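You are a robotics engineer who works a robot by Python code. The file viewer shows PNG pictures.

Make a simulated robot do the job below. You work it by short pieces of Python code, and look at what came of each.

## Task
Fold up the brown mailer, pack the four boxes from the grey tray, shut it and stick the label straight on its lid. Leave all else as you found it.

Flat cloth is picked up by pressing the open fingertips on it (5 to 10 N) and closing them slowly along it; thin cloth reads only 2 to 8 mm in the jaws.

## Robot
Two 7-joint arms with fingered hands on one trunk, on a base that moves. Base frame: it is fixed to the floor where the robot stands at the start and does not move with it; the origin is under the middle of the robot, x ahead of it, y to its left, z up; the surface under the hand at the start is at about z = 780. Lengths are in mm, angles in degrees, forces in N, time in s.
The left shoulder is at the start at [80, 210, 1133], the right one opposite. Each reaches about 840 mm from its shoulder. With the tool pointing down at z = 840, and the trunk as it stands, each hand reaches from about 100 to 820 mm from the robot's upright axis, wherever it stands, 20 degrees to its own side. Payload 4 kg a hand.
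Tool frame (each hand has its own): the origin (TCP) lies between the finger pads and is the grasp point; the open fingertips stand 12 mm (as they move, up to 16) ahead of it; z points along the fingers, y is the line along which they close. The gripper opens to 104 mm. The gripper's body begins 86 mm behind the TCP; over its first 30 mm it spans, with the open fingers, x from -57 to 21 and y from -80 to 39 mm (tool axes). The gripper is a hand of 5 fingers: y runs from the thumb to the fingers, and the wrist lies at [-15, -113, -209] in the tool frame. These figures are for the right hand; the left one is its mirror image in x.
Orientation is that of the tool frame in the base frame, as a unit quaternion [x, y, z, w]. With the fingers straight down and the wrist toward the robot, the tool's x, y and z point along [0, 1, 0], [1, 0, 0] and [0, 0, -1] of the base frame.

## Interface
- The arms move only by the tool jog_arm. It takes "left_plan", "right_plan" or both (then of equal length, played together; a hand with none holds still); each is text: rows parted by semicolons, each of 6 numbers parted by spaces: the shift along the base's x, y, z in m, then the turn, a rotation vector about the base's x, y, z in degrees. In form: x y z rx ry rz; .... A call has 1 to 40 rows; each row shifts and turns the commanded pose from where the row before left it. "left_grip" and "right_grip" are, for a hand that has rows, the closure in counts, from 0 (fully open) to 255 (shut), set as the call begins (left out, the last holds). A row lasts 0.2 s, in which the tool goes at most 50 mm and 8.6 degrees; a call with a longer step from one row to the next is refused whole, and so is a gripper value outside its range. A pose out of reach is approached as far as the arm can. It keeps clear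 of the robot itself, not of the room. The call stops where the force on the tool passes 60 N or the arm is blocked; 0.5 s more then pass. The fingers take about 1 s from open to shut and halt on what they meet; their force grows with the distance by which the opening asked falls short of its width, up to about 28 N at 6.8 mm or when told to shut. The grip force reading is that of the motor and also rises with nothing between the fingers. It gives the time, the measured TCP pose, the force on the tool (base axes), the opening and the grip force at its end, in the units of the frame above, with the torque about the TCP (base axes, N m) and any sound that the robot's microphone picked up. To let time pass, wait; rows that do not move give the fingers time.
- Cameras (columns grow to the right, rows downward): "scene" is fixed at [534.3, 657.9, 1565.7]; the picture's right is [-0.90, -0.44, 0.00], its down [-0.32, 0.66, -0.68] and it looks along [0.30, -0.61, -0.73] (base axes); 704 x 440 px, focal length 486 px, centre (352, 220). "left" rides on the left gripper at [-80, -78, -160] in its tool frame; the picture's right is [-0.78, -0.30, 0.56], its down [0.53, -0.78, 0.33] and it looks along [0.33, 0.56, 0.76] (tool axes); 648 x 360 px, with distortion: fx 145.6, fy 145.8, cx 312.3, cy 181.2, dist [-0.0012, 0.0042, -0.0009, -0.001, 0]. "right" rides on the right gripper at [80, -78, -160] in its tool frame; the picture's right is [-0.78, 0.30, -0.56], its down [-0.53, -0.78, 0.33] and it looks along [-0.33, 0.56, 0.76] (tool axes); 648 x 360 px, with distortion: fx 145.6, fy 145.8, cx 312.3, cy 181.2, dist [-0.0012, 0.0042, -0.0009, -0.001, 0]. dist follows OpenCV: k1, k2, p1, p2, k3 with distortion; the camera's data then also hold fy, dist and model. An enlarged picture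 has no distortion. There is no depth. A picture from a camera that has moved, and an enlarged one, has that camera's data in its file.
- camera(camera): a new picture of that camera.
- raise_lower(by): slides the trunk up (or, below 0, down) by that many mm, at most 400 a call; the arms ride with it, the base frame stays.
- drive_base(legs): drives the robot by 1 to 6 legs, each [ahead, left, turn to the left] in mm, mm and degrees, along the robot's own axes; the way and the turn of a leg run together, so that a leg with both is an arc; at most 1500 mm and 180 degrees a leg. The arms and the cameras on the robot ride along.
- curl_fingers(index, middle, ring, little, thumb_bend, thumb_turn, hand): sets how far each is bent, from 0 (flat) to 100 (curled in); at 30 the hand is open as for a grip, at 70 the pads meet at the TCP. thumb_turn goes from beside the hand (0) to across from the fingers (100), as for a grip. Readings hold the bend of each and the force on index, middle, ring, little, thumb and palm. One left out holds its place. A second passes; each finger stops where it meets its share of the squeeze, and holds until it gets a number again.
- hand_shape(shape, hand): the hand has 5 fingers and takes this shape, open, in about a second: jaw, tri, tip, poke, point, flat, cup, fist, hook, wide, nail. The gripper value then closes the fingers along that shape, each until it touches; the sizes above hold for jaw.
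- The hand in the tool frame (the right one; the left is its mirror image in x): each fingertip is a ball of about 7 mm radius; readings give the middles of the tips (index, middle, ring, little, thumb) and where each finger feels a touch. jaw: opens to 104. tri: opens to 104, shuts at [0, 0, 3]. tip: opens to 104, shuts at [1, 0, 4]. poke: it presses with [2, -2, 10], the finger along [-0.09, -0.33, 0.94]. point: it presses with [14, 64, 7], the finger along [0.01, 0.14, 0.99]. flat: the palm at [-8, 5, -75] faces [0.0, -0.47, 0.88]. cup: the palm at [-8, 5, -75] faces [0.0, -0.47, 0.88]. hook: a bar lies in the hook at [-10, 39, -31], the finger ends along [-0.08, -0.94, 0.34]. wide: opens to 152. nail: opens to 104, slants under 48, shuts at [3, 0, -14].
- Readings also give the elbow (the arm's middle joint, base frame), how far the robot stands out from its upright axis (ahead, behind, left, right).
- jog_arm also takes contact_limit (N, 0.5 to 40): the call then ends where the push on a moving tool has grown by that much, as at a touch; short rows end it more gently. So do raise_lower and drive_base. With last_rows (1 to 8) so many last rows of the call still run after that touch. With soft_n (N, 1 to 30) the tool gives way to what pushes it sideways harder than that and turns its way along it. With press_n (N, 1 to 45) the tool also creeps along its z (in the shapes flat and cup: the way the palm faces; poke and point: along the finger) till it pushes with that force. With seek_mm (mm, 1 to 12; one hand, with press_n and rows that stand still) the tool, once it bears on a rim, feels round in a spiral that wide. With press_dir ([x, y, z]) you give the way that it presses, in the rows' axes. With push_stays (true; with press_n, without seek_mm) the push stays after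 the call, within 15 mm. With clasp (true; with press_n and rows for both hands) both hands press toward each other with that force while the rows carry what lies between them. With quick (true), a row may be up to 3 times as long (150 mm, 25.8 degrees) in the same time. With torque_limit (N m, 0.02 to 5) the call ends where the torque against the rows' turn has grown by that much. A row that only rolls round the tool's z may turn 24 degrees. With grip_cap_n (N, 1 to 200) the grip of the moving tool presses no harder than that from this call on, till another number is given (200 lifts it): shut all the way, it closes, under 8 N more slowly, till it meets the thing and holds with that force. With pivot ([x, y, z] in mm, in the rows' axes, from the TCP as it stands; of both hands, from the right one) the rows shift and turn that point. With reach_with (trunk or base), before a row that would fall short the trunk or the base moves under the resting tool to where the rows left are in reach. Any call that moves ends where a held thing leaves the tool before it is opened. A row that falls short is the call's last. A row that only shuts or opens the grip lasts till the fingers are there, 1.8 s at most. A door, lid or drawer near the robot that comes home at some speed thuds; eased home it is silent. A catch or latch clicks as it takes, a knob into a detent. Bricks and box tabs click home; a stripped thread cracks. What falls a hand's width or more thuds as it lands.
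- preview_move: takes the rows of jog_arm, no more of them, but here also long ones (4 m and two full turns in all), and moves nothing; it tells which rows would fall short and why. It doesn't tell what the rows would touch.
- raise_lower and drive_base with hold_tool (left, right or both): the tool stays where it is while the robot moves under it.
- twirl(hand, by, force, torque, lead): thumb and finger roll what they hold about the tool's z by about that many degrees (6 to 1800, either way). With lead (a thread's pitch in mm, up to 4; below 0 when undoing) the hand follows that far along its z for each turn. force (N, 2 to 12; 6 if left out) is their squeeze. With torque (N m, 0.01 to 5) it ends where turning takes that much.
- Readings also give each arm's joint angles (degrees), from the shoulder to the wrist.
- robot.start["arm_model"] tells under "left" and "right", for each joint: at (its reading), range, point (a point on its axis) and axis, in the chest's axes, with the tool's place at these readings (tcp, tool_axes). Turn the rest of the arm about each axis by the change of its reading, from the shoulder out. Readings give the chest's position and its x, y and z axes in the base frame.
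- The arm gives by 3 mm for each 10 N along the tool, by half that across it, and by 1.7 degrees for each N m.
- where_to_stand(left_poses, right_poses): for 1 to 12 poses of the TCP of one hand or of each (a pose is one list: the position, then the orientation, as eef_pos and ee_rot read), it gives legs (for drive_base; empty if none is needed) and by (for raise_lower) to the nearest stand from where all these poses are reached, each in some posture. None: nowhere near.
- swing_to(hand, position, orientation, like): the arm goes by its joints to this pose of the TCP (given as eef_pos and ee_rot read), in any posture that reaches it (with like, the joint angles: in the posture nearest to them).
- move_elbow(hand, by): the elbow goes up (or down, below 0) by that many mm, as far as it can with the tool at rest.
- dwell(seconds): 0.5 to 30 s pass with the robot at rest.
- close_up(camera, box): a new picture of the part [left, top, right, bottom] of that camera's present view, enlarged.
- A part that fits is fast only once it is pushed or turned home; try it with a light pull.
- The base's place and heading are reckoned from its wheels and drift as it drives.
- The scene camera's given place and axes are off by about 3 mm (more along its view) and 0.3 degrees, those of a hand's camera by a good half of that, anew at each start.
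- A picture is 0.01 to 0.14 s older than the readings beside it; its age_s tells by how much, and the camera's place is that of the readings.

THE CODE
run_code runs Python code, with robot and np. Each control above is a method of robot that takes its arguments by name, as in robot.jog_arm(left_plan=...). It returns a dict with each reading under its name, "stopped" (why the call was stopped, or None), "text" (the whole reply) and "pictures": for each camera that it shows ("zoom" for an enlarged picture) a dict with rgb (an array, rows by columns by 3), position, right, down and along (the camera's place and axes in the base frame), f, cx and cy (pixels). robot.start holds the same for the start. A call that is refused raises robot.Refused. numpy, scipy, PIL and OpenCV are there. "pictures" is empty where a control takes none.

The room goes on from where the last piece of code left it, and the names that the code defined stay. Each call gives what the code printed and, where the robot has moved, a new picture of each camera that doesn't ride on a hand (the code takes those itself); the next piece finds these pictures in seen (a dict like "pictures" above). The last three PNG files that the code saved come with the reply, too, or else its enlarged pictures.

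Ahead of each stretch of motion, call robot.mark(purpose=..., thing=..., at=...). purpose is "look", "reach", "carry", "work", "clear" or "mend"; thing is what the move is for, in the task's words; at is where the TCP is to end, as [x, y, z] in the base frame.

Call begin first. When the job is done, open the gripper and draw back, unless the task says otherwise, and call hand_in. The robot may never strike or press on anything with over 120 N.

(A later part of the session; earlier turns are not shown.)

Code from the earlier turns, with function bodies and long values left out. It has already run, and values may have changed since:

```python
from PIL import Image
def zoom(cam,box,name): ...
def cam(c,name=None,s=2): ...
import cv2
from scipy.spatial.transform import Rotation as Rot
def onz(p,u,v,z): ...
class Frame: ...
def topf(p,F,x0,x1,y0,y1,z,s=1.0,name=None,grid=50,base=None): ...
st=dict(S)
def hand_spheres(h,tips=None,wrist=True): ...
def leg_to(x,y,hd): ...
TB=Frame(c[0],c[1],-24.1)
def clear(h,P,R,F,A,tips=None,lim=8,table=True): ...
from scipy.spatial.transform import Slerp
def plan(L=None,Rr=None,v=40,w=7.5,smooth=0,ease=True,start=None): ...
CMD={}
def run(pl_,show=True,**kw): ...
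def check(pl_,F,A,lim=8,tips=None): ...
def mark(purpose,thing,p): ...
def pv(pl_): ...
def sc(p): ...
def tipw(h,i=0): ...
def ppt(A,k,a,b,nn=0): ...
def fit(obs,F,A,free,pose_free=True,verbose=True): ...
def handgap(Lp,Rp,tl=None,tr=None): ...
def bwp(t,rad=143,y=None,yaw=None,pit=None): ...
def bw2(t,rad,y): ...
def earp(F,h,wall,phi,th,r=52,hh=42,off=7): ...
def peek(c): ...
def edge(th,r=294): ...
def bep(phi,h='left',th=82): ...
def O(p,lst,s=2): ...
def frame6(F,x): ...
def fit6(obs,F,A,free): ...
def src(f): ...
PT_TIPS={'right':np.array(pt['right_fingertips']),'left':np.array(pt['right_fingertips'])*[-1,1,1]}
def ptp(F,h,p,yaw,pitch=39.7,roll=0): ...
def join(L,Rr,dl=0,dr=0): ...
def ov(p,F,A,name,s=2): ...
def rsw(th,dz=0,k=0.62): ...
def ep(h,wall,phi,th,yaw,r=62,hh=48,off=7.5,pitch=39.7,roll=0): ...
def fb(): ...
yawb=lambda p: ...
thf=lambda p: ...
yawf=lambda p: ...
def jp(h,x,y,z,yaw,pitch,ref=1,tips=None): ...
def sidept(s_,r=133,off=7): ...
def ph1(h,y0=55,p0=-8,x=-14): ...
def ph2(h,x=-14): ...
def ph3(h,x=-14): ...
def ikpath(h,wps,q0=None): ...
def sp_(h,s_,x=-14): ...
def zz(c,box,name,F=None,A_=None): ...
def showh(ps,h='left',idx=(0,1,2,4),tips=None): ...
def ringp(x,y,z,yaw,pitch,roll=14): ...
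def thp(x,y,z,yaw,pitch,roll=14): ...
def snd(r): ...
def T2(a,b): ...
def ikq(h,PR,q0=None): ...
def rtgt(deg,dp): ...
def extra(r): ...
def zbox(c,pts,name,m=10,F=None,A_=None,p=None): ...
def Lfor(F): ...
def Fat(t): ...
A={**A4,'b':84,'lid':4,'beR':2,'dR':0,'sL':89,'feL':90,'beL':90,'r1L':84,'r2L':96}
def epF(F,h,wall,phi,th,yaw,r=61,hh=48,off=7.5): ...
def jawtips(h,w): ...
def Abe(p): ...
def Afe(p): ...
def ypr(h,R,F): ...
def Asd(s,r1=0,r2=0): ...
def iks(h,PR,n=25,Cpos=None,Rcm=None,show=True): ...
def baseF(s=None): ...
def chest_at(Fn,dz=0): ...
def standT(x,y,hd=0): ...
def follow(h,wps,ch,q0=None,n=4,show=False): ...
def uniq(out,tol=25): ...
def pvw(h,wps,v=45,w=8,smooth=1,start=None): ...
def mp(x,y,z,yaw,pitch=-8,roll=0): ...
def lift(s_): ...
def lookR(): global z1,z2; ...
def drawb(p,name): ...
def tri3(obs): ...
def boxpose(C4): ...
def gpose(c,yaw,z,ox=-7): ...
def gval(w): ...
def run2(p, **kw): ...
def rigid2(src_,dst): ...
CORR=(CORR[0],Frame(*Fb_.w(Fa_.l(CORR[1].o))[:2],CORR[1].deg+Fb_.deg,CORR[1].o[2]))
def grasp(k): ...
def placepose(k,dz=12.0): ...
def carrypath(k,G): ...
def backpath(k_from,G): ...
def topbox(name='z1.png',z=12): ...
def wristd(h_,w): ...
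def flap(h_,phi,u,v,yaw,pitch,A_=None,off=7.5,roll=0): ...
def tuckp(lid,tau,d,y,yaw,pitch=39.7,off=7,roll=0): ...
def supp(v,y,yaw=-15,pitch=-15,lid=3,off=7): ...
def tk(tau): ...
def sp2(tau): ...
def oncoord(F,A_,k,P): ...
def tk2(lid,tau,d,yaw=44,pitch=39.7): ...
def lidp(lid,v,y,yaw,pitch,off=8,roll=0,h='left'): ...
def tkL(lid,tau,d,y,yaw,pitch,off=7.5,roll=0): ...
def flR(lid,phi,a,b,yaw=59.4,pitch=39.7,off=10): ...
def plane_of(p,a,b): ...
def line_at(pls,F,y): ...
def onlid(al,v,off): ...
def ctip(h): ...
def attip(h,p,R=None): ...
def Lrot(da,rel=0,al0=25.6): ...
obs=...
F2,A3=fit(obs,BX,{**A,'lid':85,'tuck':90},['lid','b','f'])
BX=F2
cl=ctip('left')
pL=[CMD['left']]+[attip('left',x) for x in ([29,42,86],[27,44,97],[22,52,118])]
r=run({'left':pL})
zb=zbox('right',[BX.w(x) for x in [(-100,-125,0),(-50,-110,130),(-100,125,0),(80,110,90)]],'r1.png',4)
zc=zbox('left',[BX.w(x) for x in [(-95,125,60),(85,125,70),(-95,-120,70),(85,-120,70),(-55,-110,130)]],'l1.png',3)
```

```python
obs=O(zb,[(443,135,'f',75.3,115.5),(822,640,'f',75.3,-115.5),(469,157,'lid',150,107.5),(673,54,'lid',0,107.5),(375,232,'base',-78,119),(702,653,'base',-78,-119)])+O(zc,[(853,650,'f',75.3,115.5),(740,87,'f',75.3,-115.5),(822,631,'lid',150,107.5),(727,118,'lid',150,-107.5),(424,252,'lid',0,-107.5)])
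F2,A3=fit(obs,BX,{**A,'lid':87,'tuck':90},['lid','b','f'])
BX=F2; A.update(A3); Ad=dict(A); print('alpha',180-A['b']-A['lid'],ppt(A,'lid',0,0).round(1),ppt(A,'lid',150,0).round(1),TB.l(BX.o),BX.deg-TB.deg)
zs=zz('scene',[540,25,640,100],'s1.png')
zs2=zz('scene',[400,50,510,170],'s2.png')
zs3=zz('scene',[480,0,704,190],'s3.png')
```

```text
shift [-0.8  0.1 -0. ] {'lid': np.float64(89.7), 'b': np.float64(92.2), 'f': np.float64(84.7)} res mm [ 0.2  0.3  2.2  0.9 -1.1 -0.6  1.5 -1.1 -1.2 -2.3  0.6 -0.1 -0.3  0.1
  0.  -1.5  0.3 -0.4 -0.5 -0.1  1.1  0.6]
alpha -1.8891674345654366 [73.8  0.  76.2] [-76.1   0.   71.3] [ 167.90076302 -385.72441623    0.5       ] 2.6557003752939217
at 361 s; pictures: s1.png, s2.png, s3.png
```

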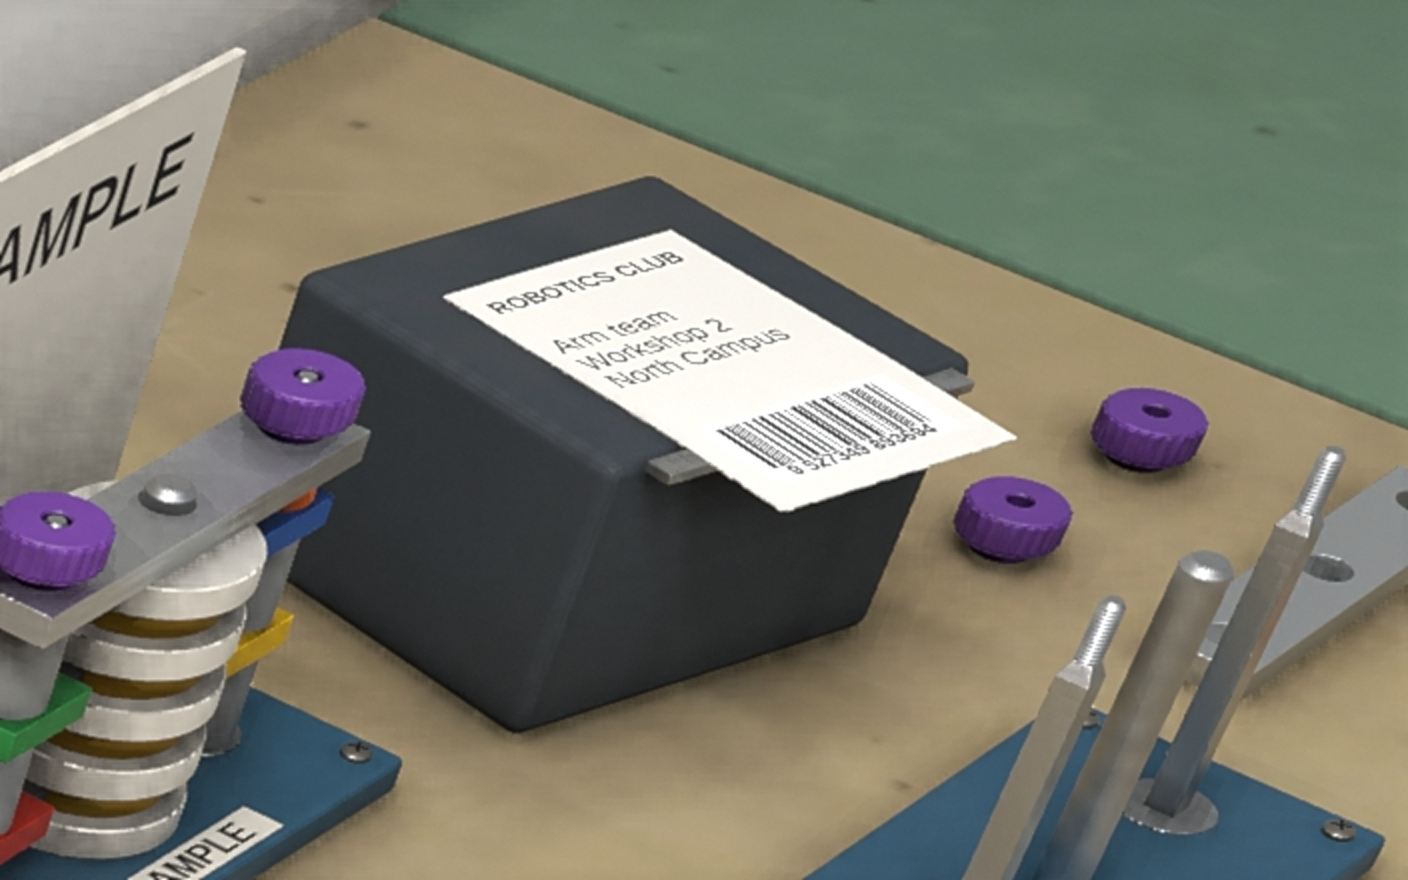

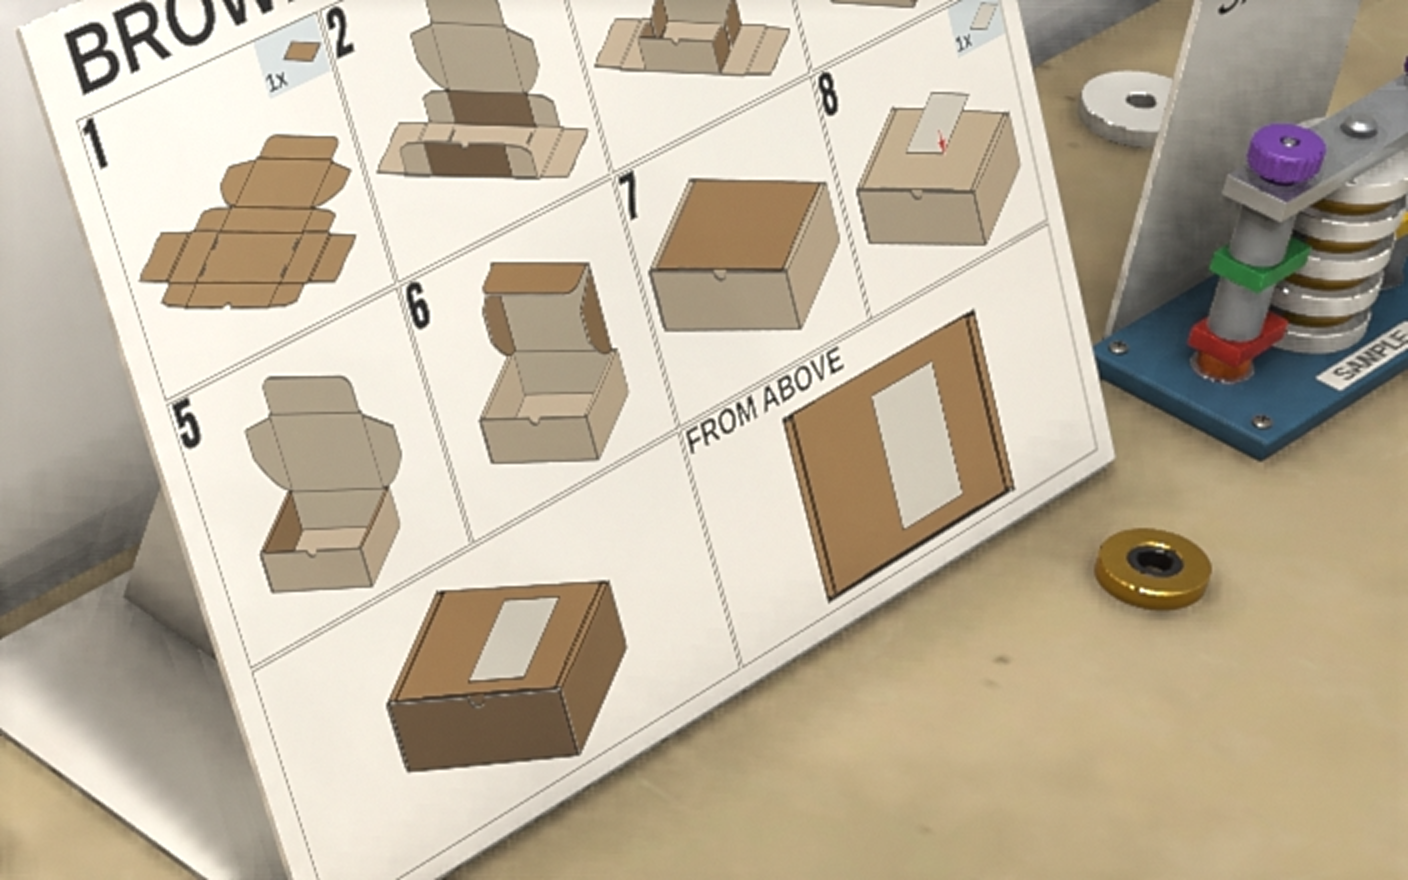

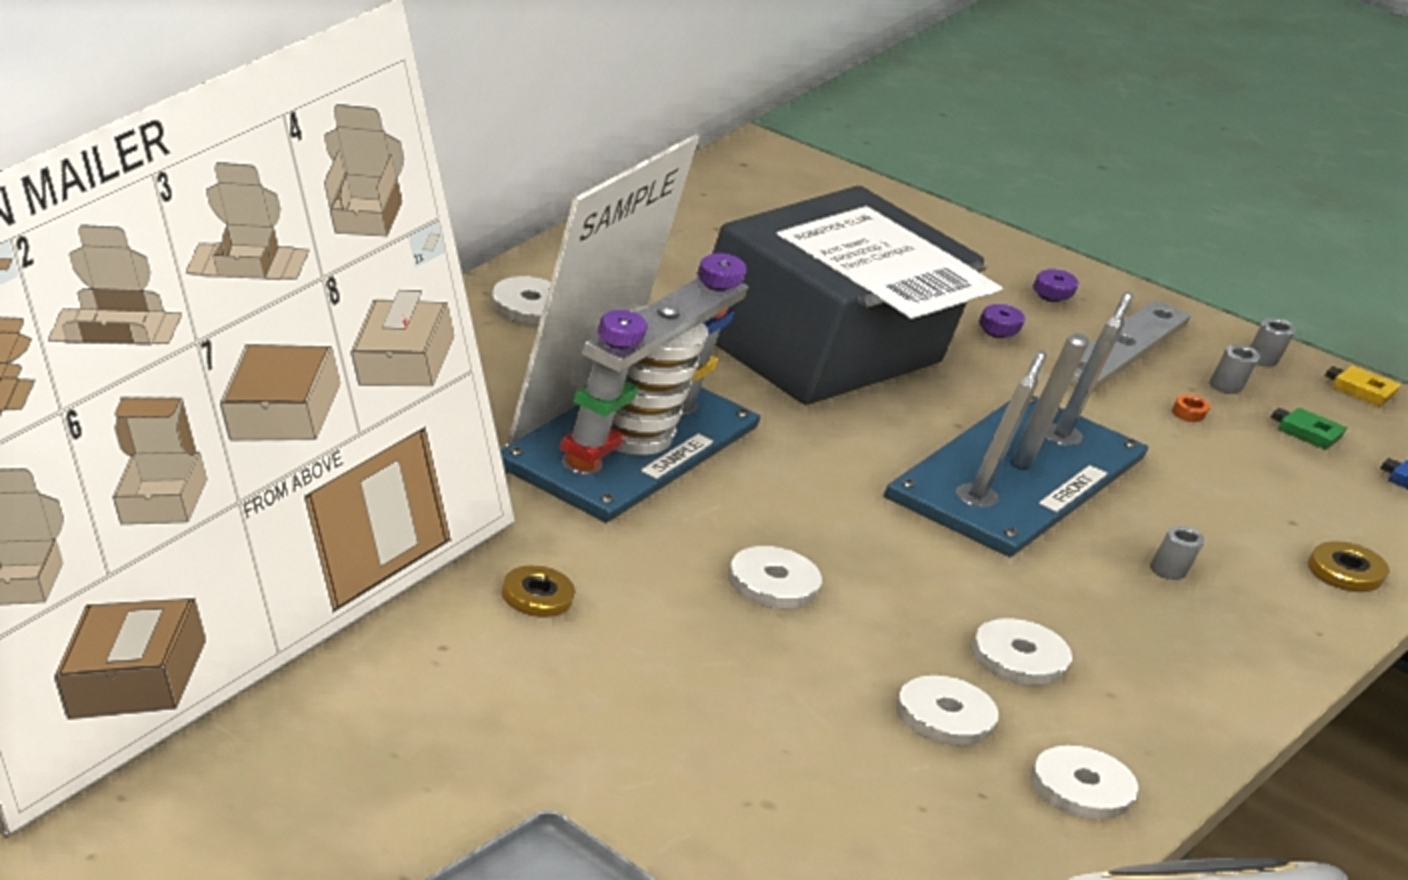

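```python
zt=zz('scene',[455,88,505,138],'s1.png')
print(zt['rgb'].shape)
zu=zoom('left',[10,60,110,130],'x.png') if 0 else None
srcp=np.float32([(783,418),(974,311),(1014,489),(830,601)]); dst=np.float32([(78,120.5),(78,-120.5),(-78,-120.5),(-78,120.5)])
Hm=cv2.getPerspectiveTransform(srcp,dst)
print(cv2.perspectiveTransform(np.float32([[(872,396),(932,362),(962,493),(903,529)]]),Hm).round(1))
zs=sc(zs) if 'corr' not in zs else zs
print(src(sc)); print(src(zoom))
```

```text
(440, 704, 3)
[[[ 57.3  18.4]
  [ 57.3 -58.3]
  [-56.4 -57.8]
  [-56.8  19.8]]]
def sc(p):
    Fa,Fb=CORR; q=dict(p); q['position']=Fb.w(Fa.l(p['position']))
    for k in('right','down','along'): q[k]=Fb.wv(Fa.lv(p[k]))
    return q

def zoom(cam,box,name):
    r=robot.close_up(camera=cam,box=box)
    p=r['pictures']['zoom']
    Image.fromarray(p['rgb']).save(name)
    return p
at 361 s; pictures: s1.png
```

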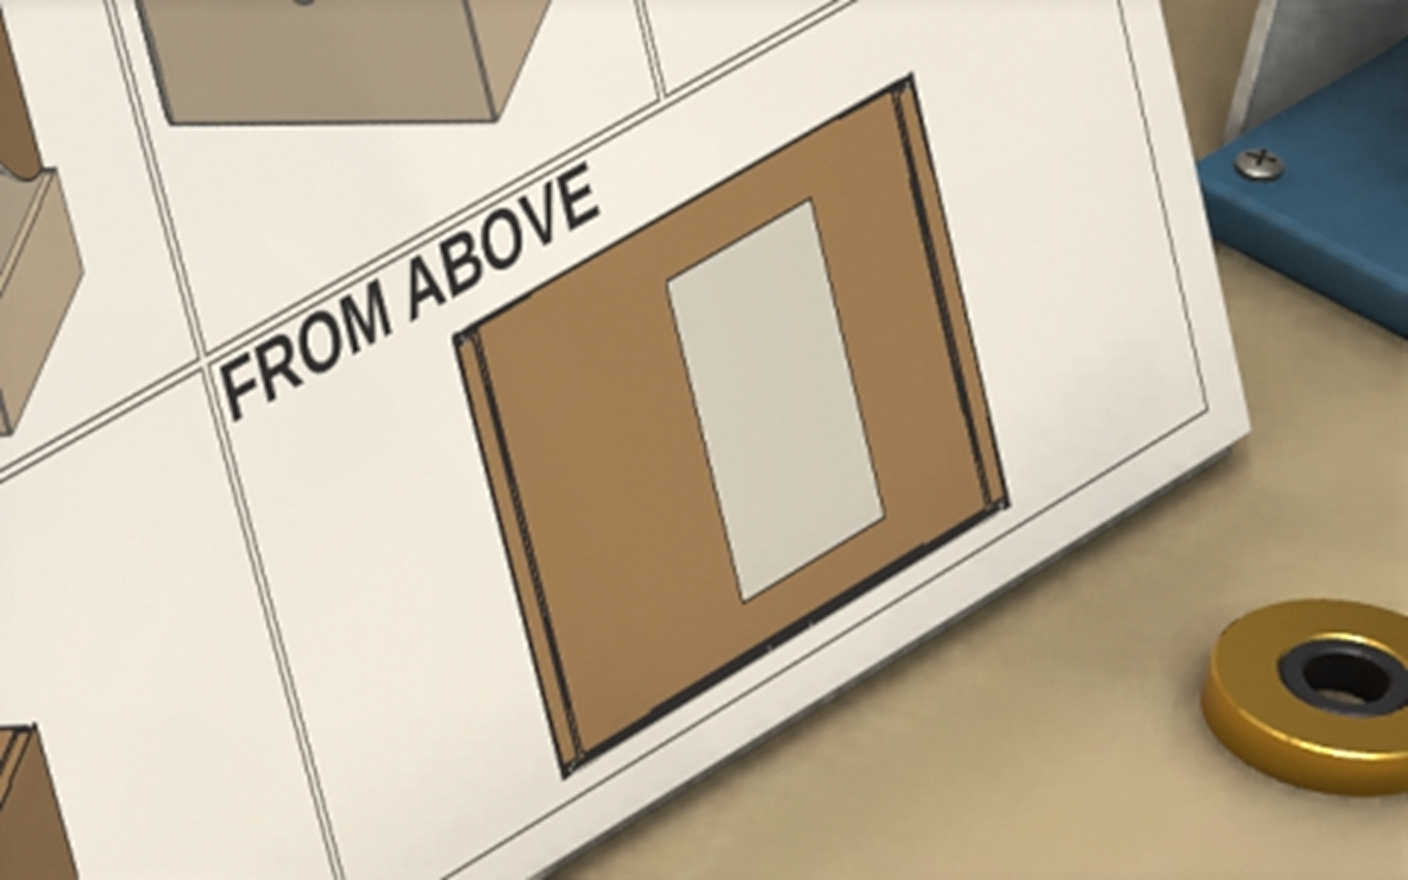

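```python
Hm=cv2.getPerspectiveTransform(np.float32([(455,337),(912,73),(1009,505),(564,778)]),np.float32([(78,120.5),(78,-120.5),(-78,-120.5),(-78,120.5)]))
print(cv2.perspectiveTransform(np.float32([[(667,281),(811,199),(885,517),(743,603)]]),Hm).round(1))
print([ (f.o.round(1),round(f.deg,2)) for f in CORR])
zs=sc(zoom('scene',[540,25,640,100],'x.png')); z3=sc(zoom('scene',[480,0,704,190],'x.png'))
def T_(p,u,v,z): return TB.l(onz(p,u/2,v/2,z))
print('bottom FL,FR',T_(zs,520,731,780).round(1),T_(zs,862,622,780).round(1))
for z in (845,850,855,860,865):
    print(z,'top FL',T_(zs,615,475,z).round(0)[:2],'FR',T_(zs,968,362,z).round(0)[:2],end=' ')
    c=np.array([T_(zs,u,v,z) for u,v in [(444,297),(671,230),(1017,436),(782,511)]])
    print('label',np.linalg.norm(c-np.roll(c,-1,0),axis=1).round(1),c.mean(0).round(0))
import os
os.remove('x.png')
for nm,(u,v,z) in dict(post1=(1040,355,880),post2=(1075,342,880),post3=(1125,297,880),b1=(978,495,786),b2=(1022,462,786),b3=(1062,436,786),knob1=(1002,318,790),knob2=(1055,283,790),plate1=(886,492,786),plate2=(1010,548,786),plate3=(1146,450,786),samp=(760,418,786),sampF=(607,516,786),sampL=(503,458,786)).items(): print(nm,T_(z3,u,v,z).round(0))
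```

```text
[[[ 57.5  17.9]
  [ 56.9 -58.5]
  [-57.5 -58.9]
  [-57.4  18.1]]]
[(array([679.9, 125.9, 781.5]), np.float64(-29.81)), (array([675.9, 119.1, 781.5]), np.float64(-30.79))]
bottom FL,FR [  348.4 -1271.4     0. ] [  319.2 -1383.7     0. ]
845 top FL [  353. -1281.] FR [  325. -1397.] label [ 77.7 116.   78.6 116.1] [  364. -1350.    65.]
850 top FL [  349. -1272.] FR [  321. -1387.] label [ 77.2 115.2  78.  115.3] [  360. -1340.    70.]
855 top FL [  345. -1263.] FR [  318. -1377.] label [ 76.6 114.4  77.5 114.5] [  356. -1330.    75.]
860 top FL [  342. -1253.] FR [  314. -1367.] label [ 76.1 113.6  76.9 113.7] [  352. -1321.    80.]
865 top FL [  338. -1244.] FR [  311. -1357.] label [ 75.5 112.8  76.4 112.9] [  349. -1311.    85.]
post1 [  223. -1250.   100.]
post2 [  217. -1278.   100.]
post3 [  223. -1348.   100.]
b1 [  222. -1251.     6.]
b2 [  223. -1304.     6.]
b3 [  221. -1349.     6.]
knob1 [  315. -1445.    10.]
knob2 [  315. -1514.    10.]
plate1 [  260. -1211.     6.]
plate2 [  182. -1215.     6.]
plate3 [  179. -1374.     6.]
samp [  355. -1225.     6.]
sampF [  355. -1063.     6.]
sampL [  433. -1066.     6.]
at 361 s; pictures: 1044_zoom.png, 1045_zoom.png
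```

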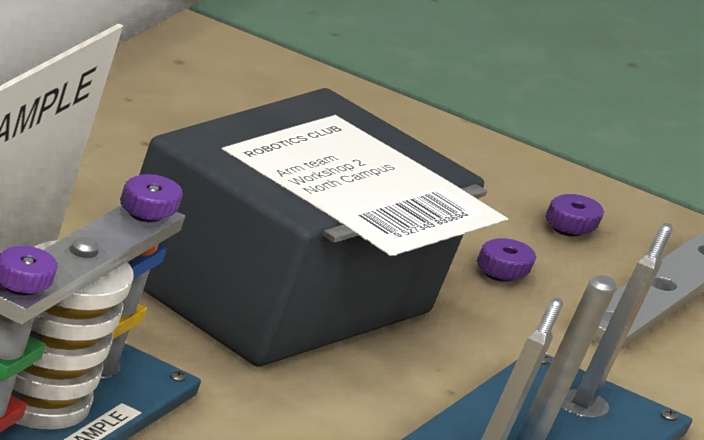

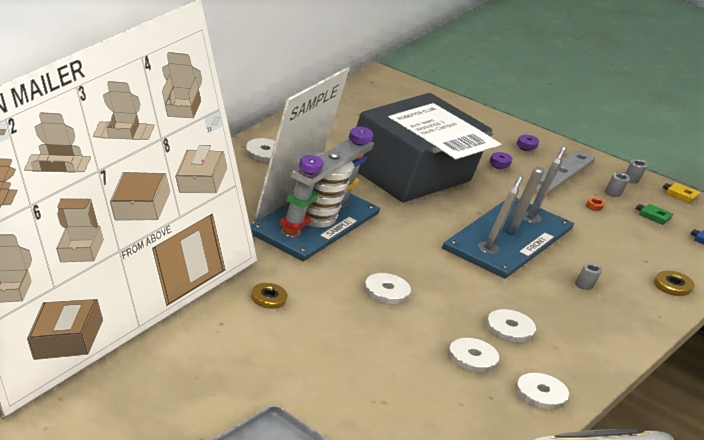

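```python
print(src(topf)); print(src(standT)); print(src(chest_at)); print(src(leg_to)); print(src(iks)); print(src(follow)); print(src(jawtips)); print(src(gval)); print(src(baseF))
am=robot.start['arm_model']['right']; print([ (j['range']) for j in (am['joints'] if isinstance(am,dict) and 'joints' in am else [v for k,v in am.items() if isinstance(v,dict) and 'range' in v])])
z4=sc(zoom('scene',[500,0,704,200],'s3.png'))
topf(z4,TB,-20,620,-1700,-950,0,1.4,'top.png')
pr=cam('right'); pl_=cam('left')
Image.fromarray(cv2.resize(pl_['rgb'],None,fx=2,fy=2,interpolation=cv2.INTER_CUBIC)).save('left.png')
Image.fromarray(cv2.resize(pr['rgb'],None,fx=2,fy=2,interpolation=cv2.INTER_CUBIC)).save('right.png')
```

```text
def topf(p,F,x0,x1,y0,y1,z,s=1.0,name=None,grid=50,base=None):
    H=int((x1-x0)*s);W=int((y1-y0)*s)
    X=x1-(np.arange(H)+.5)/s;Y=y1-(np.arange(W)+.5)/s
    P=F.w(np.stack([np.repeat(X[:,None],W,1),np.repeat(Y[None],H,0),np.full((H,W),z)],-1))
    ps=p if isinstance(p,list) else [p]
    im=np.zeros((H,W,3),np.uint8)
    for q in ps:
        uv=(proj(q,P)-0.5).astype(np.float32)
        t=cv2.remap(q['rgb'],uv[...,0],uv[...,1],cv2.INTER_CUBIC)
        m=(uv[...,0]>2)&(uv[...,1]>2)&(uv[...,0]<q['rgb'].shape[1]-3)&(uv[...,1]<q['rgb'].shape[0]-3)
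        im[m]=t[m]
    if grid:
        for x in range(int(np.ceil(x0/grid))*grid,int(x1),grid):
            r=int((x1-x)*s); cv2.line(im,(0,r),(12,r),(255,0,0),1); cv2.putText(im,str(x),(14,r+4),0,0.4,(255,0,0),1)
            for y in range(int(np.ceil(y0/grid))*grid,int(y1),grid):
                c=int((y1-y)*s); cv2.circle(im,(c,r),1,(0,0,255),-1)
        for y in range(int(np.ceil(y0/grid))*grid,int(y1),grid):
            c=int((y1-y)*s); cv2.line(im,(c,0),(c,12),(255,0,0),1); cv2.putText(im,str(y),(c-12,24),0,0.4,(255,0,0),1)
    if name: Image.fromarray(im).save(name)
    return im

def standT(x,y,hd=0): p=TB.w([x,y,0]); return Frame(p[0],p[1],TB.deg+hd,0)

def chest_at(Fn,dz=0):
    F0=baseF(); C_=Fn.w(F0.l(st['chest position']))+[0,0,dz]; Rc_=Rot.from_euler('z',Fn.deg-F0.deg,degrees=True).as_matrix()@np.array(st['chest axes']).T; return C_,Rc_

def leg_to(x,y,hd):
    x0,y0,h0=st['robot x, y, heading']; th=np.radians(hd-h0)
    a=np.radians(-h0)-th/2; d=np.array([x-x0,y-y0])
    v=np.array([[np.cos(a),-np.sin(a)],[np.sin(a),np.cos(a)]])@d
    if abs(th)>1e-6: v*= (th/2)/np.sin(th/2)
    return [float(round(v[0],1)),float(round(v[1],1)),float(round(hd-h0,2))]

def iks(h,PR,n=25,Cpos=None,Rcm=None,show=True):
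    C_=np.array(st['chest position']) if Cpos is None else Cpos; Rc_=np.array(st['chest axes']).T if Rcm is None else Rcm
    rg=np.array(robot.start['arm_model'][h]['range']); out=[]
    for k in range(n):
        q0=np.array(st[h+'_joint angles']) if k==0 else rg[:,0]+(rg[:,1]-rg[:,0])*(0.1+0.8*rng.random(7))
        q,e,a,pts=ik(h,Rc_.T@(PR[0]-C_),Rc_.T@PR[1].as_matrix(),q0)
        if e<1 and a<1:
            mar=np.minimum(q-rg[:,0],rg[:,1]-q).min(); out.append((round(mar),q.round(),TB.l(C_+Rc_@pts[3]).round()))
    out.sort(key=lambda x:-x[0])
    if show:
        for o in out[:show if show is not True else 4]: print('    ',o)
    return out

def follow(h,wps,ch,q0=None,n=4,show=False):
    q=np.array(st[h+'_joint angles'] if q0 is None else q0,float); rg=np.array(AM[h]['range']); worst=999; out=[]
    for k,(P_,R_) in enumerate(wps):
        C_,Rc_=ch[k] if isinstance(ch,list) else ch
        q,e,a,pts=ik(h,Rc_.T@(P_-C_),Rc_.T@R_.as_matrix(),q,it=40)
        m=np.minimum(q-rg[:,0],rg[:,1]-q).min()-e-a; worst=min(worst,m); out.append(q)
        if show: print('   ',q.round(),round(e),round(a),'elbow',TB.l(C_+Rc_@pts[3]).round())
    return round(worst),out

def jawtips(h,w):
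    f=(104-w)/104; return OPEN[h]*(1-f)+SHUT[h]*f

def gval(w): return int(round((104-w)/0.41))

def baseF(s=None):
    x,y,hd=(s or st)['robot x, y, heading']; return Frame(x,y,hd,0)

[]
at 361 s; pictures: top.png, left.png, right.png
```

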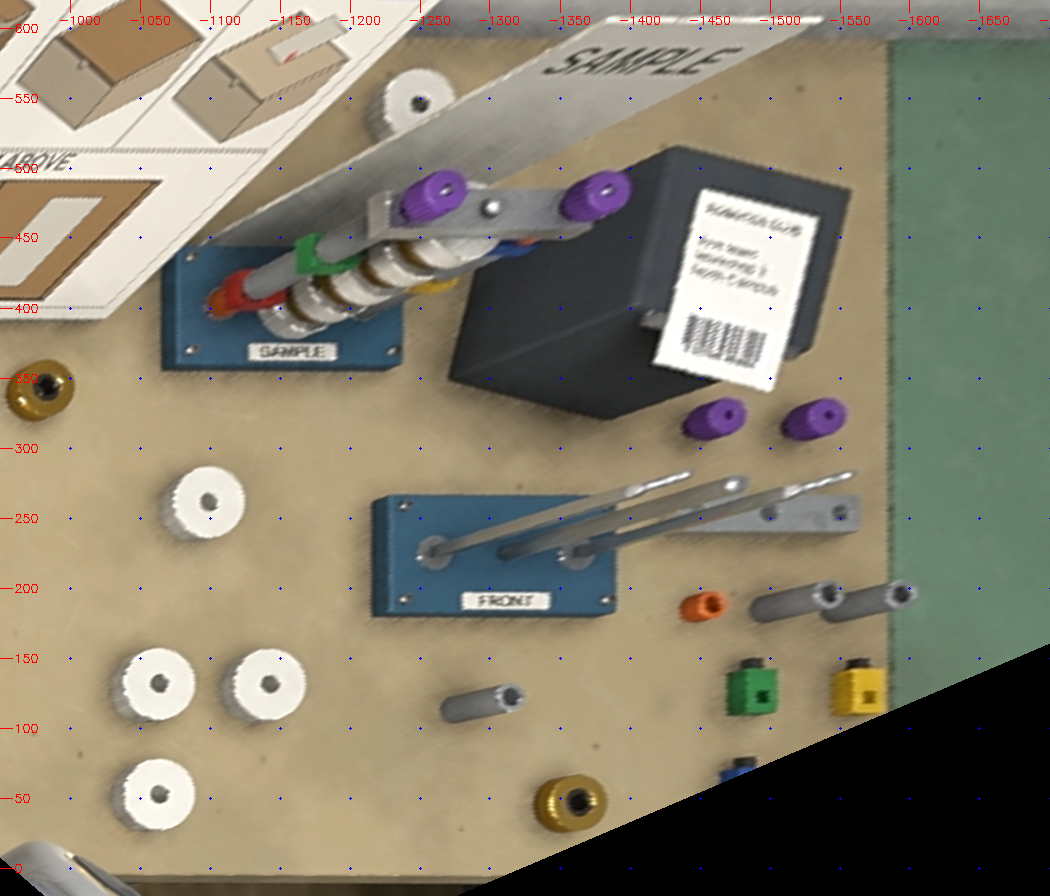

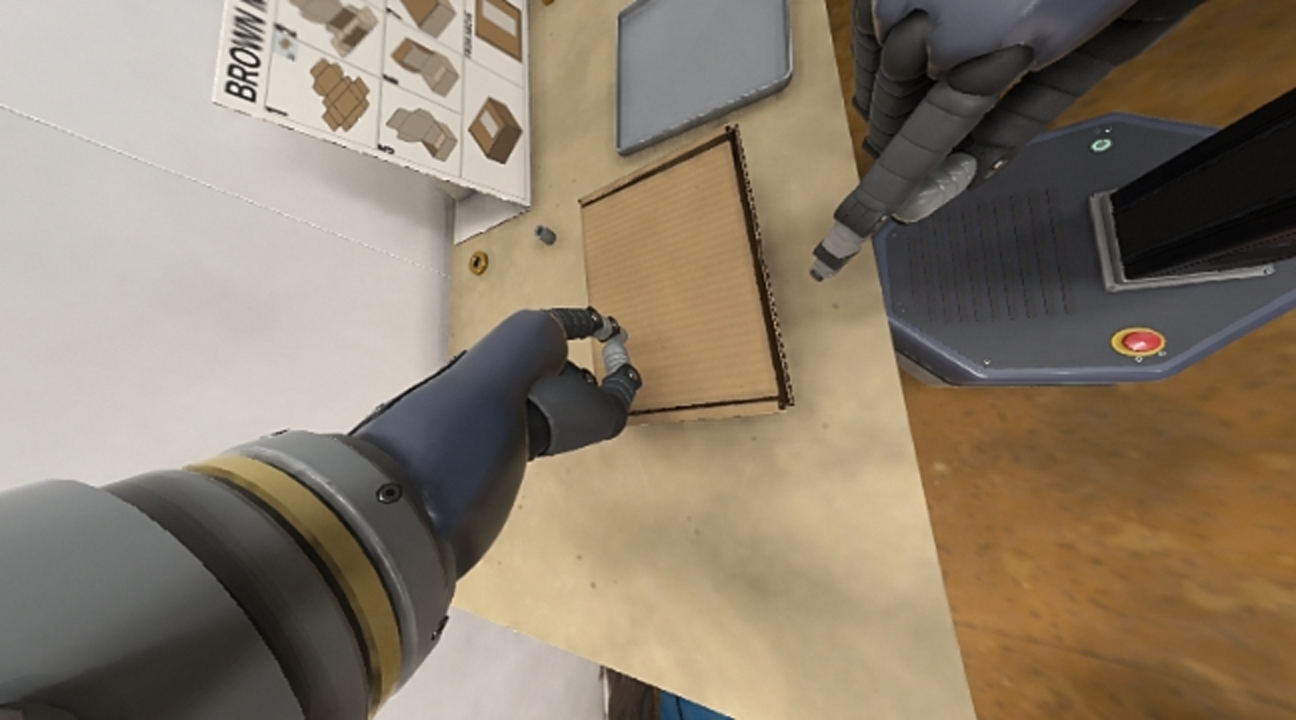

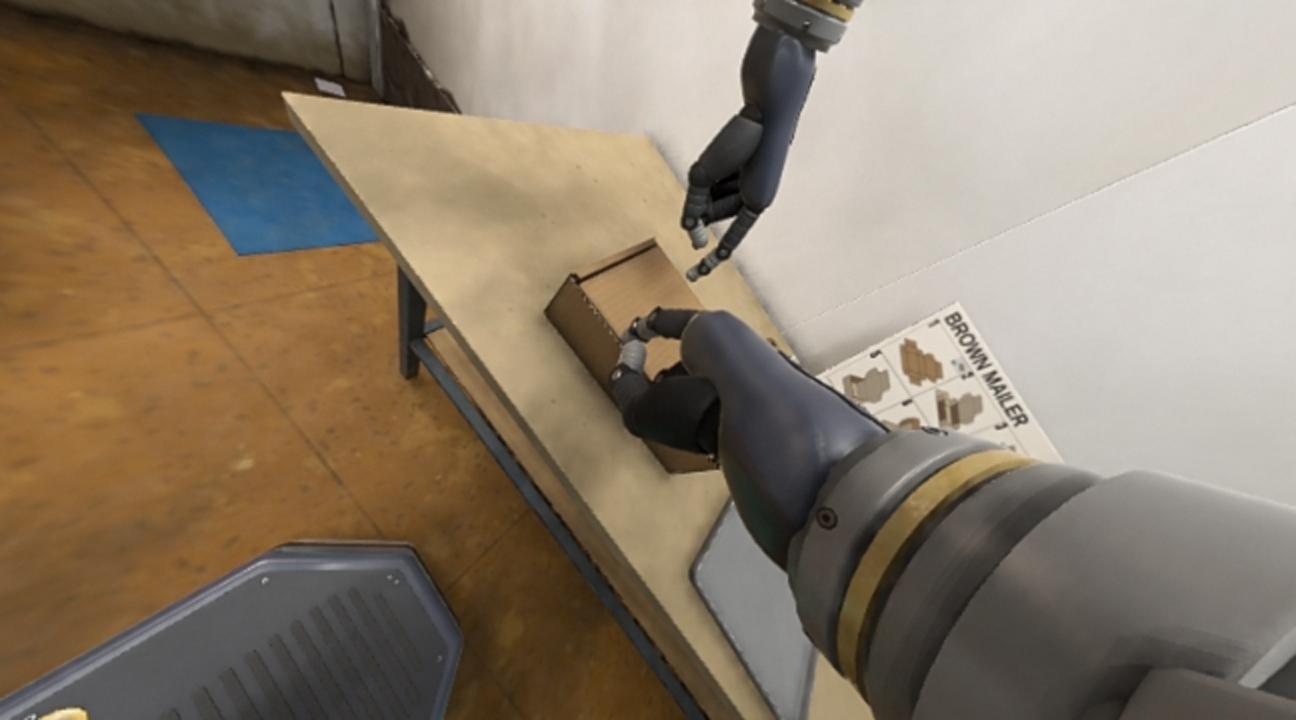

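```python
cL=np.array([T_(zs,u,v,850.5) for u,v in [(444,297),(671,230),(1017,436),(782,511)]])
ax=(cL[0]+cL[1]-cL[2]-cL[3])/2; hd=np.degrees(np.arctan2(ax[1],ax[0])); o=TB.w((cL[2]+cL[3])/2*[1,1,0])
LB=Frame(o[0],o[1],TB.deg+hd,TB.o[2]); print(cL.round(1),hd,TB.o)
print('bar',LB.l(onz(zs,650/2,462/2,850)).round(1),LB.l(onz(zs,668/2,473/2,850)).round(1),LB.l(onz(zs,973/2,380/2,850)).round(1),'body',LB.l(onz(zs,520/2,731/2,780)).round(1),LB.l(onz(zs,862/2,622/2,780)).round(1),LB.l(onz(zs,303/2,277/2,850)).round(1))
OBS=[('post1',220.7,-1244,101,5),('post2',220.7,-1294,91,6),('post3',220.7,-1343,101,5),('cyl1',113,-1275,28,10),('cyl2',185,-1497,28,10),('cyl3',185,-1548,28,10),('knob1',318,-1450,16,17),('knob2',318,-1520,16,17),('samp1',397,-1095,112,18),('samp2',397,-1195,112,18),('samp3',397,-1145,100,28)]
def clr(h,P,R,tips,lim=15,LBf=None,dT=(0,0)):
    LBf=LBf or LB
    sp,lab=hand_spheres(h,tips); C=P+R.apply(sp[:,:3]); Ct=TB.l(C); res={}
    def put(n,d):
        i=d.argmin()
        if d[i]<lim: res[n+':'+str(lab[i])]=round(float(d[i]),1)
    for n,x,y,hh,rr in OBS:
        a=np.maximum(np.hypot(Ct[:,0]-x-dT[0],Ct[:,1]-y-dT[1])-rr,0); b=np.maximum(Ct[:,2]-hh,0); put(n,np.hypot(a,b)-sp[:,3])
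    put('table',np.hypot(np.maximum(-Ct[:,0],0),np.maximum(Ct[:,2]-10,0))-sp[:,3])
    Cl=LBf.l(C)
    for n,lo,hi in [('disp',(35,-59,0),(175,59,70)),('bar',(27,-50,66),(36,50,70))]:
        put(n,np.linalg.norm(np.maximum(np.maximum(np.array(lo)-Cl,Cl-np.array(hi)),0),axis=1)-sp[:,3])
    return res
def pinchR(F,beta,psi,gam=0):
    # sheet plane = F's level plane pitched by beta (far end down) and twisted by gam; hand yawed by psi in that plane, thumb underneath
    B=np.array([[0,0,1],[1,0,0],[0,1,0.]])   # columns: tool x->+y, tool y->+z, tool z->+x
    return Rot.from_euler('z',F.deg,degrees=True)*Rot.from_euler('y',beta,degrees=True)*Rot.from_euler('x',gam,degrees=True)*Rot.from_euler('z',psi,degrees=True)*Rot.from_matrix(B)
def ppose(F,c,beta,psi,gam=0):
    R=pinchR(F,beta,psi,gam); return F.w(c)-R.apply([0,0,3.5]),R
out=[]
for beta in (35,40,45,50,55,60):
  for psi in (0,15,25,35,45,55):
    best=None
    for y0 in (-24,-12,0,12,24):
      for gam in (0,-10):
        m=99;wh=None
        for c,w in [((17,y0,70.5),0),((17,y0,70.5),22),((-8,y0-8*np.sin(np.radians(psi)),72),22)]:
            r_=clr('right',*ppose(LB,c,beta,psi,gam),jawtips('right',w),40)
            r_={k:v for k,v in r_.items() if not(k.startswith(('disp','bar')) and k[-2] in 'imrt')}
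            if r_:
                k=min(r_,key=r_.get)
                if r_[k]<m: m,wh=r_[k],k
        if best is None or m-abs(gam)*0.3>best[0]-abs(best[3])*0.3: best=(m,wh,y0,gam)
    print(beta,psi,best)
```

```text
[[  424.6 -1316.4    70.5]
 [  405.9 -1391.2    70.5]
 [  294.6 -1362.1    70.5]
 [  313.4 -1286.4    70.5]] -14.904817329247958 [681.80832529 534.18240056 780.        ]
bar [31.1 50.  70. ] [25.3 49.9 70. ] [ 26.  -50.9  70. ] body [29.3 62.5  0. ] [ 30.  -53.6   0. ] [138.8  62.7  70. ]
35 0 (-1.6, 'post3:t1', -24, 0)
35 15 (-8.2, 'post3:palm', 0, 0)
35 25 (-1.0, 'post3:t1', -24, -10)
35 35 (9.9, 'post3:t1', -24, -10)
35 45 (17.3, 'table:wrist', -24, -10)
35 55 (2.8, 'cyl2:wrist', -24, -10)
40 0 (2.8, 'post2:t1', -12, -10)
40 15 (-2.8, 'post3:palm', 0, 0)
40 25 (-0.6, 'post3:t1', -24, -10)
40 35 (9.9, 'post3:t1', -24, -10)
40 45 (18.7, 'post3:t1', -24, -10)
40 55 (3.9, 'disp:l3', -24, -10)
45 0 (2.8, 'post2:t1', 24, 0)
45 15 (4.5, 'post2:t1', 12, -10)
45 25 (1.0, 'post3:wrist', 24, -10)
45 35 (10.1, 'post3:t1', -24, -10)
45 45 (18.8, 'post3:t1', -24, -10)
45 55 (3.1, 'table:wrist', -24, 0)
50 0 (6.5, 'post2:t1', 24, 0)
50 15 (7.9, 'post2:t1', 12, -10)
50 25 (5.4, 'post3:wrist', 24, -10)
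50 35 (10.6, 'post3:t1', -24, -10)
50 45 (11.5, 'post3:t1', -24, 0)
50 55 (16.8, 'table:wrist', -24, 0)
55 0 (9.5, 'post2:t1', 24, 0)
55 15 (10.8, 'post2:t1', 12, -10)
55 25 (11.5, 'post3:wrist', 24, -10)
55 35 (11.3, 'post3:t1', -24, -10)
55 45 (19.6, 'post3:t1', -24, -10)
55 55 (19.1, 'post3:t1', -24, 0)
60 0 (12.9, 'post2:t1', -12, 0)
60 15 (13.5, 'post2:t1', 12, -10)
60 25 (14.3, 'post2:t1', 24, -10)
60 35 (12.3, 'post3:t1', -24, -10)
60 45 (20.3, 'post3:t1', -24, -10)
60 55 (25.3, 'post3:t2', -24, -10)
at 361 s; pictures: none, as the robot has not moved
```

```python
AM=robot.start['arm_model']; print(AM['right']['range'],AM['left']['range'])
def tiptips(h,w):
    t=PT_TIPS[h].copy(); j=jawtips(h,w); t[0]=j[0]; t[4]=j[4]; t[0,0]*=0.4; return t
for beta,psi,gam,y0 in [(38,42,-5,-20),(40,42,0,-20),(38,45,-8,-20),(35,45,-10,-20),(42,45,0,-20)]:
    print(beta,psi,gam,y0,ypr('right',pinchR(LB,beta,psi,gam),TB).round(0),[clr('right',*ppose(LB,c,beta,psi,gam),tiptips('right',w),20) for c,w in [((16,y0,70.5),0),((16,y0,70.5),22)]])
pick=ppose(LB,(16,-20,70.5),38,45,-8)
print('wrist T',TB.l(pick[0]+pick[1].apply([-15,-113,-209])).round())
for sx,sy,hd_,dz in [(-398,-1150,-4.5,0),(-398,-1250,-4.5,0),(-398,-1350,-4.5,0),(-398,-1100,-20,0),(-398,-1200,-20,0),(-398,-1150,-4.5,-100),(-398,-1250,-4.5,-100),(-398,-1050,-20,-100)]:
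    C_,Rc_=chest_at(standT(sx,sy,hd_),dz); print(sx,sy,hd_,dz); iks('right',pick,12,C_,Rc_,2)
```

```text
[[-107.0, 107.0], [-66.0, 124.0], [-147.0, 147.0], [2.0, 147.0], [-164.0, 164.0], [-115.0, 115.0], [-172.0, 172.0]] [[-107.0, 107.0], [-66.0, 124.0], [-147.0, 147.0], [2.0, 147.0], [-164.0, 164.0], [-115.0, 115.0], [-172.0, 172.0]]
38 42 -5 -20 [ 16. -16.  22.] [{'table:wrist': 18.4, 'disp:i3': 10.1, 'bar:i3': 3.2}, {'table:wrist': 18.4, 'disp:i3': 10.9, 'bar:i3': 8.4}]
40 42 0 -20 [ 12. -17.  27.] [{'table:wrist': 14.0, 'disp:i3': 9.8, 'bar:i3': 3.0}, {'table:wrist': 14.0, 'disp:i3': 10.4, 'bar:i3': 8.2}]
38 45 -8 -20 [ 20. -16.  22.] [{'disp:i3': 10.3, 'bar:i3': 3.3}, {'disp:i3': 10.9, 'bar:i3': 8.3}]
35 45 -10 -20 [ 22. -17.  19.] [{'table:wrist': 17.3, 'disp:i3': 10.6, 'bar:i3': 3.7}, {'table:wrist': 17.3, 'disp:i3': 11.7, 'bar:i3': 8.8}]
42 45 0 -20 [ 13. -16.  29.] [{'table:wrist': 15.0, 'disp:i3': 9.7, 'bar:i3': 2.9}, {'table:wrist': 15.0, 'disp:i3': 9.9, 'bar:i3': 7.9}]
wrist T [  110. -1474.    86.]
-398 -1150 -4.5 0
     (44, array([ 36.,  52., -79.,  46.,  14.,  28.,  59.]), array([ -175., -1528.,   169.]))
     (44, array([  6.,  36.,   7.,  46., -81.,  43.,  96.]), array([ -178., -1389.,   104.]))
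-398 -1250 -4.5 0
     (49, array([ 24.,  44., -65.,  51.,  14.,  18.,  47.]), array([ -169., -1575.,   137.]))
     (49, array([ 14.,  36., -36.,  51., -36.,  20.,  78.]), array([ -186., -1526.,   106.]))
-398 -1350 -4.5 0
     (47, array([ -2.,  37., -29.,  49., -13.,  13.,  51.]), array([ -173., -1577.,   107.]))
     (47, array([ 10.,  46., -66.,  49.,  58.,  18.,   6.]), array([ -140., -1633.,   144.]))
-398 -1100 -20 0
     (7, array([  2.,  61., -71.,   9.,   9.,  46.,  70.]), array([ -163., -1433.,   207.]))
     (7, array([ -2.,  58., -13.,   9., -50.,  48.,  76.]), array([ -165., -1400.,   183.]))
-398 -1200 -20 0
     (23, array([ -1.,  57., -68.,  25.,  17.,  32.,  58.]), array([ -171., -1519.,   186.]))
     (23, array([ -25.,   53.,   52.,   25.,   73.,  -46., -100.]), array([ -165., -1383.,   169.]))
-398 -1150 -4.5 -100
     (60, array([ 43.,  64., -87.,  62.,  29.,  16.,  57.]), array([ -172., -1573.,   126.]))
     (60, array([ 22.,  40., -24.,  62.,  96., -32., -56.]), array([ -182., -1449.,    16.]))
-398 -1250 -4.5 -100
     (65, array([ 31.,  53., -70.,  67.,  33.,   3.,  37.]), array([ -158., -1612.,    71.]))
     (65, array([ 30.,  51., -68.,  67.,   6.,   3.,  62.]), array([ -160., -1607.,    65.]))
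-398 -1050 -20 -100
     (26, array([ -2.,  59.,  16.,  28.,  84., -51., -77.]), array([ -160., -1340.,    86.]))
     (26, array([ -5.,  60.,  28.,  28.,  74., -54., -77.]), array([ -152., -1326.,    92.]))
at 361 s; pictures: none, as the robot has not moved
```

```python
def placeR(bp_,psi=45,y0=-20,s=99,lift=0): 
    b=np.radians(bp_); return ppose(BX,(56-s*np.cos(b),-20+y0,77.5+lift+s*np.sin(b)),bp_,psi,0)
for b in (18,22,26,32):
    w=placeR(b); print(b,ypr('right',w[1],BX).round(0),'wrist T',TB.l(w[0]+w[1].apply([-15,-113,-209])).round(),clear('right',*w,BX,A,tiptips('right',0),25),clear('right',*w,BX,A,tiptips('right',16),12))
w=placeR(26)
for sx,sy,hd_,dz in [(-398,-528,-4.5,0),(-398,-430,-4.5,0),(-450,-430,-4.5,0),(-450,-380,-4.5,0)]:
    C_,Rc_=chest_at(standT(sx,sy,hd_),dz); print(sx,sy,hd_,dz); iks('right',w,12,C_,Rc_,2)
    for lp in [ptp(BX,'left',[48,-20,84],-45,45),ptp(BX,'left',[-50,-20,82],-45,45)]: iks('left',lp,1,C_,Rc_,1)
print(st['robot x, y, heading'],TB.l(np.r_[st['robot x, y, heading'][:2],780]))
```

```text
18 [ 34. -36.  16.] wrist T [ -28. -596.   44.] {'f:t1': 2.0, 'f:palm': 21.1, 'f:t3': 22.5, 'f:t2': 4.0, 'feR:l2': 20.8, 'feR:t1': 23.0, 'feR:palm': 22.3, 'feR:l3': 21.3, 'lid:t3': 11.3, 'lid:l3': 22.4, 'lid:t2': 8.4, 'lid:r3': 23.1, 'lid:l2': 21.9, 'lid:t1': 6.4, 'lid:r2': 22.6, 'dR:l2': 21.9, 'dR:l3': 22.4, 'tuck:t1': 6.4, 'tuck:t3': 19.7, 'tuck:t2': 8.4, 'sR:l2': 20.4, 'sR:palm': 20.8, 'sR:l3': 20.7, 'rimR:l3': 18.2, 'rimR:r3': 23.5, 'rimR:l2': 17.7, 'rimR:t1': 23.0, 'rimR:palm': 22.9, 'rimR:r2': 23.4, 'inR:l3': 18.2, 'inR:r3': 23.5, 'inR:l2': 17.7, 'inR:t1': 23.2, 'inR:r2': 23.4, 'table:wrist': -2.4} {'f:t1': -3.2, 'f:t2': -1.2, 'lid:t1': 2.4, 'lid:t3': 4.4, 'lid:t2': 3.6, 'tuck:t1': 2.4, 'tuck:t2': 3.6, 'table:wrist': -2.4}
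22 [ 33. -33.  18.] wrist T [ -30. -596.   63.] {'f:t1': 11.4, 'f:t2': 13.4, 'lid:t1': 15.6, 'lid:t3': 19.0, 'lid:t2': 17.6, 'tuck:t1': 15.6, 'tuck:t2': 17.6, 'table:wrist': 14.5} {'f:t1': 6.4, 'f:t2': 8.4, 'lid:t1': 11.4, 'lid:t2': 11.9, 'tuck:t1': 11.4}
26 [ 31. -30.  21.] wrist T [ -31. -596.   81.] {'f:t1': 20.9, 'f:t2': 22.9, 'lid:t1': 24.9, 'tuck:t1': 24.9} {}
32 [ 30. -24.  24.] wrist T [ -29. -596.  109.] {} {}
-398 -528 -4.5 0
     (68, array([ -1.,  13., -36.,  79., -16.,  19.,  44.]), array([-287., -753.,   62.]))
     (68, array([  9.,  16., -50.,  79.,  -2.,  18.,  33.]), array([-276., -770.,   65.]))
     (45, array([ 50.,  69., -75.,  81.,  73., -70., -11.]), array([-120., -108.,  245.]))
     (42, array([ 65.,  68., -84., 105.,  70., -70.,   0.]), array([-180.,  -70.,  242.]))
-398 -430 -4.5 0
     (57, array([ 50.,  19., -81.,  85., -16.,  24.,  56.]), array([-301., -729.,   73.]))
     (45, array([-62.,  10.,  56.,  85., 108., -41., -91.]), array([-331., -598.,   60.]))
     (47, array([ 37.,  70., -76.,  81.,  66., -68.,   2.]), array([-75., -57., 249.]))
     (42, array([ 47.,  70., -85., 105.,  62., -69.,  18.]), array([-109.,  -18.,  250.]))
-450 -430 -4.5 0
     (72, array([ 33.,  28., -70.,  74.,  -2.,  25.,  49.]), array([-295., -739.,   90.]))
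     (72, array([ 32.,  26., -66.,  74.,  -8.,  25.,  53.]), array([-300., -730.,   85.]))
     (47, array([ 29.,  71., -70.,  66.,  68., -68.,  -7.]), array([-106.,  -88.,  252.]))
     (46, array([ 42.,  69., -80.,  93.,  64., -69.,  10.]), array([-143.,  -38.,  248.]))
-450 -380 -4.5 0
     (72, array([ -4.,  15.,   0.,  74., -64.,  43.,  89.]), array([-331., -591.,   63.]))
     (69, array([-18.,  16.,  19.,  74., -70.,  46.,  91.]), array([-330., -570.,   64.]))
     (48, array([ 22.,  71., -70.,  63.,  65., -67.,  -2.]), array([-91., -71., 254.]))
     (46, array([ 33.,  70., -80.,  90.,  61., -69.,  17.]), array([-117.,  -22.,  251.]))
[102.8, 211.8, -28.6] [-396.90003419 -530.7084094     0.        ]
at 361 s; pictures: none, as the robot has not moved
```

```python
F_now=baseF(); F_home=F_now
F_pick=standT(-398,-1210,-4.5)
pre=(pick[0]+TB.wv([-50,-35,115]),pick[1])
def toF(w,Fa,Fb): return Fb.w(Fa.l(w[0])),Rot.from_euler('z',Fb.deg-Fa.deg,degrees=True)*w[1]
trav=toF(pre,F_pick,F_now); print(TB.l(trav[0]).round(),TB.l(CMD['right'][0]).round())
mid=(CMD['right'][0]*0.6+trav[0]*0.4+TB.wv([-20,-10,35]),Slerp([0,1],Rot.concatenate([CMD['right'][1],trav[1]]))(0.4))
pR=plan(Rr=[mid,trav],v=42,w=7.5,smooth=1,start={'right':CMD['right']})['right']
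pL=plan(L=[ptp(BX,'left',[5,75,165],-52,50)],v=25,start={'left':CMD['left']})['left']
p=join(pL,pR); check(p,BX,A,25); s_=pv(p); print(s_,len(pR)); ikpath('right',pR[::2])
print(min((handgap(a,b) for a,b in zip(p['left'],p['right'])),key=lambda x:x[0]))
```

```text
[ 263. -705.  187.] [   4. -389.  118.]
every row is in reach 13
[ -7.  79. -86.  95.  42. -82.  72.] 0.0 0.0 elbow T [ -42. -749.  297.] wrist T [ -97. -454.  324.]
[  5.  75. -85. 105.  35. -79.  70.] 0.0 0.0 elbow T [ -55. -811.  279.] wrist T [ -89. -517.  327.]
[ 21.  65. -80. 112.  26. -72.  60.] 0.0 0.0 elbow T [-104. -878.  226.] wrist T [ -76. -596.  326.]
[ 34.  48. -72. 112.  23. -59.  41.] 0.0 0.0 elbow T [-179. -895.  154.] wrist T [ -50. -668.  304.]
[ 41.  37. -63. 105.  32. -42.  20.] 0.0 0.0 elbow T [-227. -879.  114.] wrist T [ -15. -733.  270.]
[ 43.  36. -57.  92.  56. -27.  -4.] 0.0 0.0 elbow T [-235. -877.  110.] wrist T [  26. -791.  231.]
[ 31.  33. -36.  79.  84. -27. -39.] 0.0 0.0 elbow T [-222. -839.   98.] wrist T [  60. -830.  201.]
(107, np.str_('i2'), np.str_('i3'))
at 361 s; pictures: scene
```

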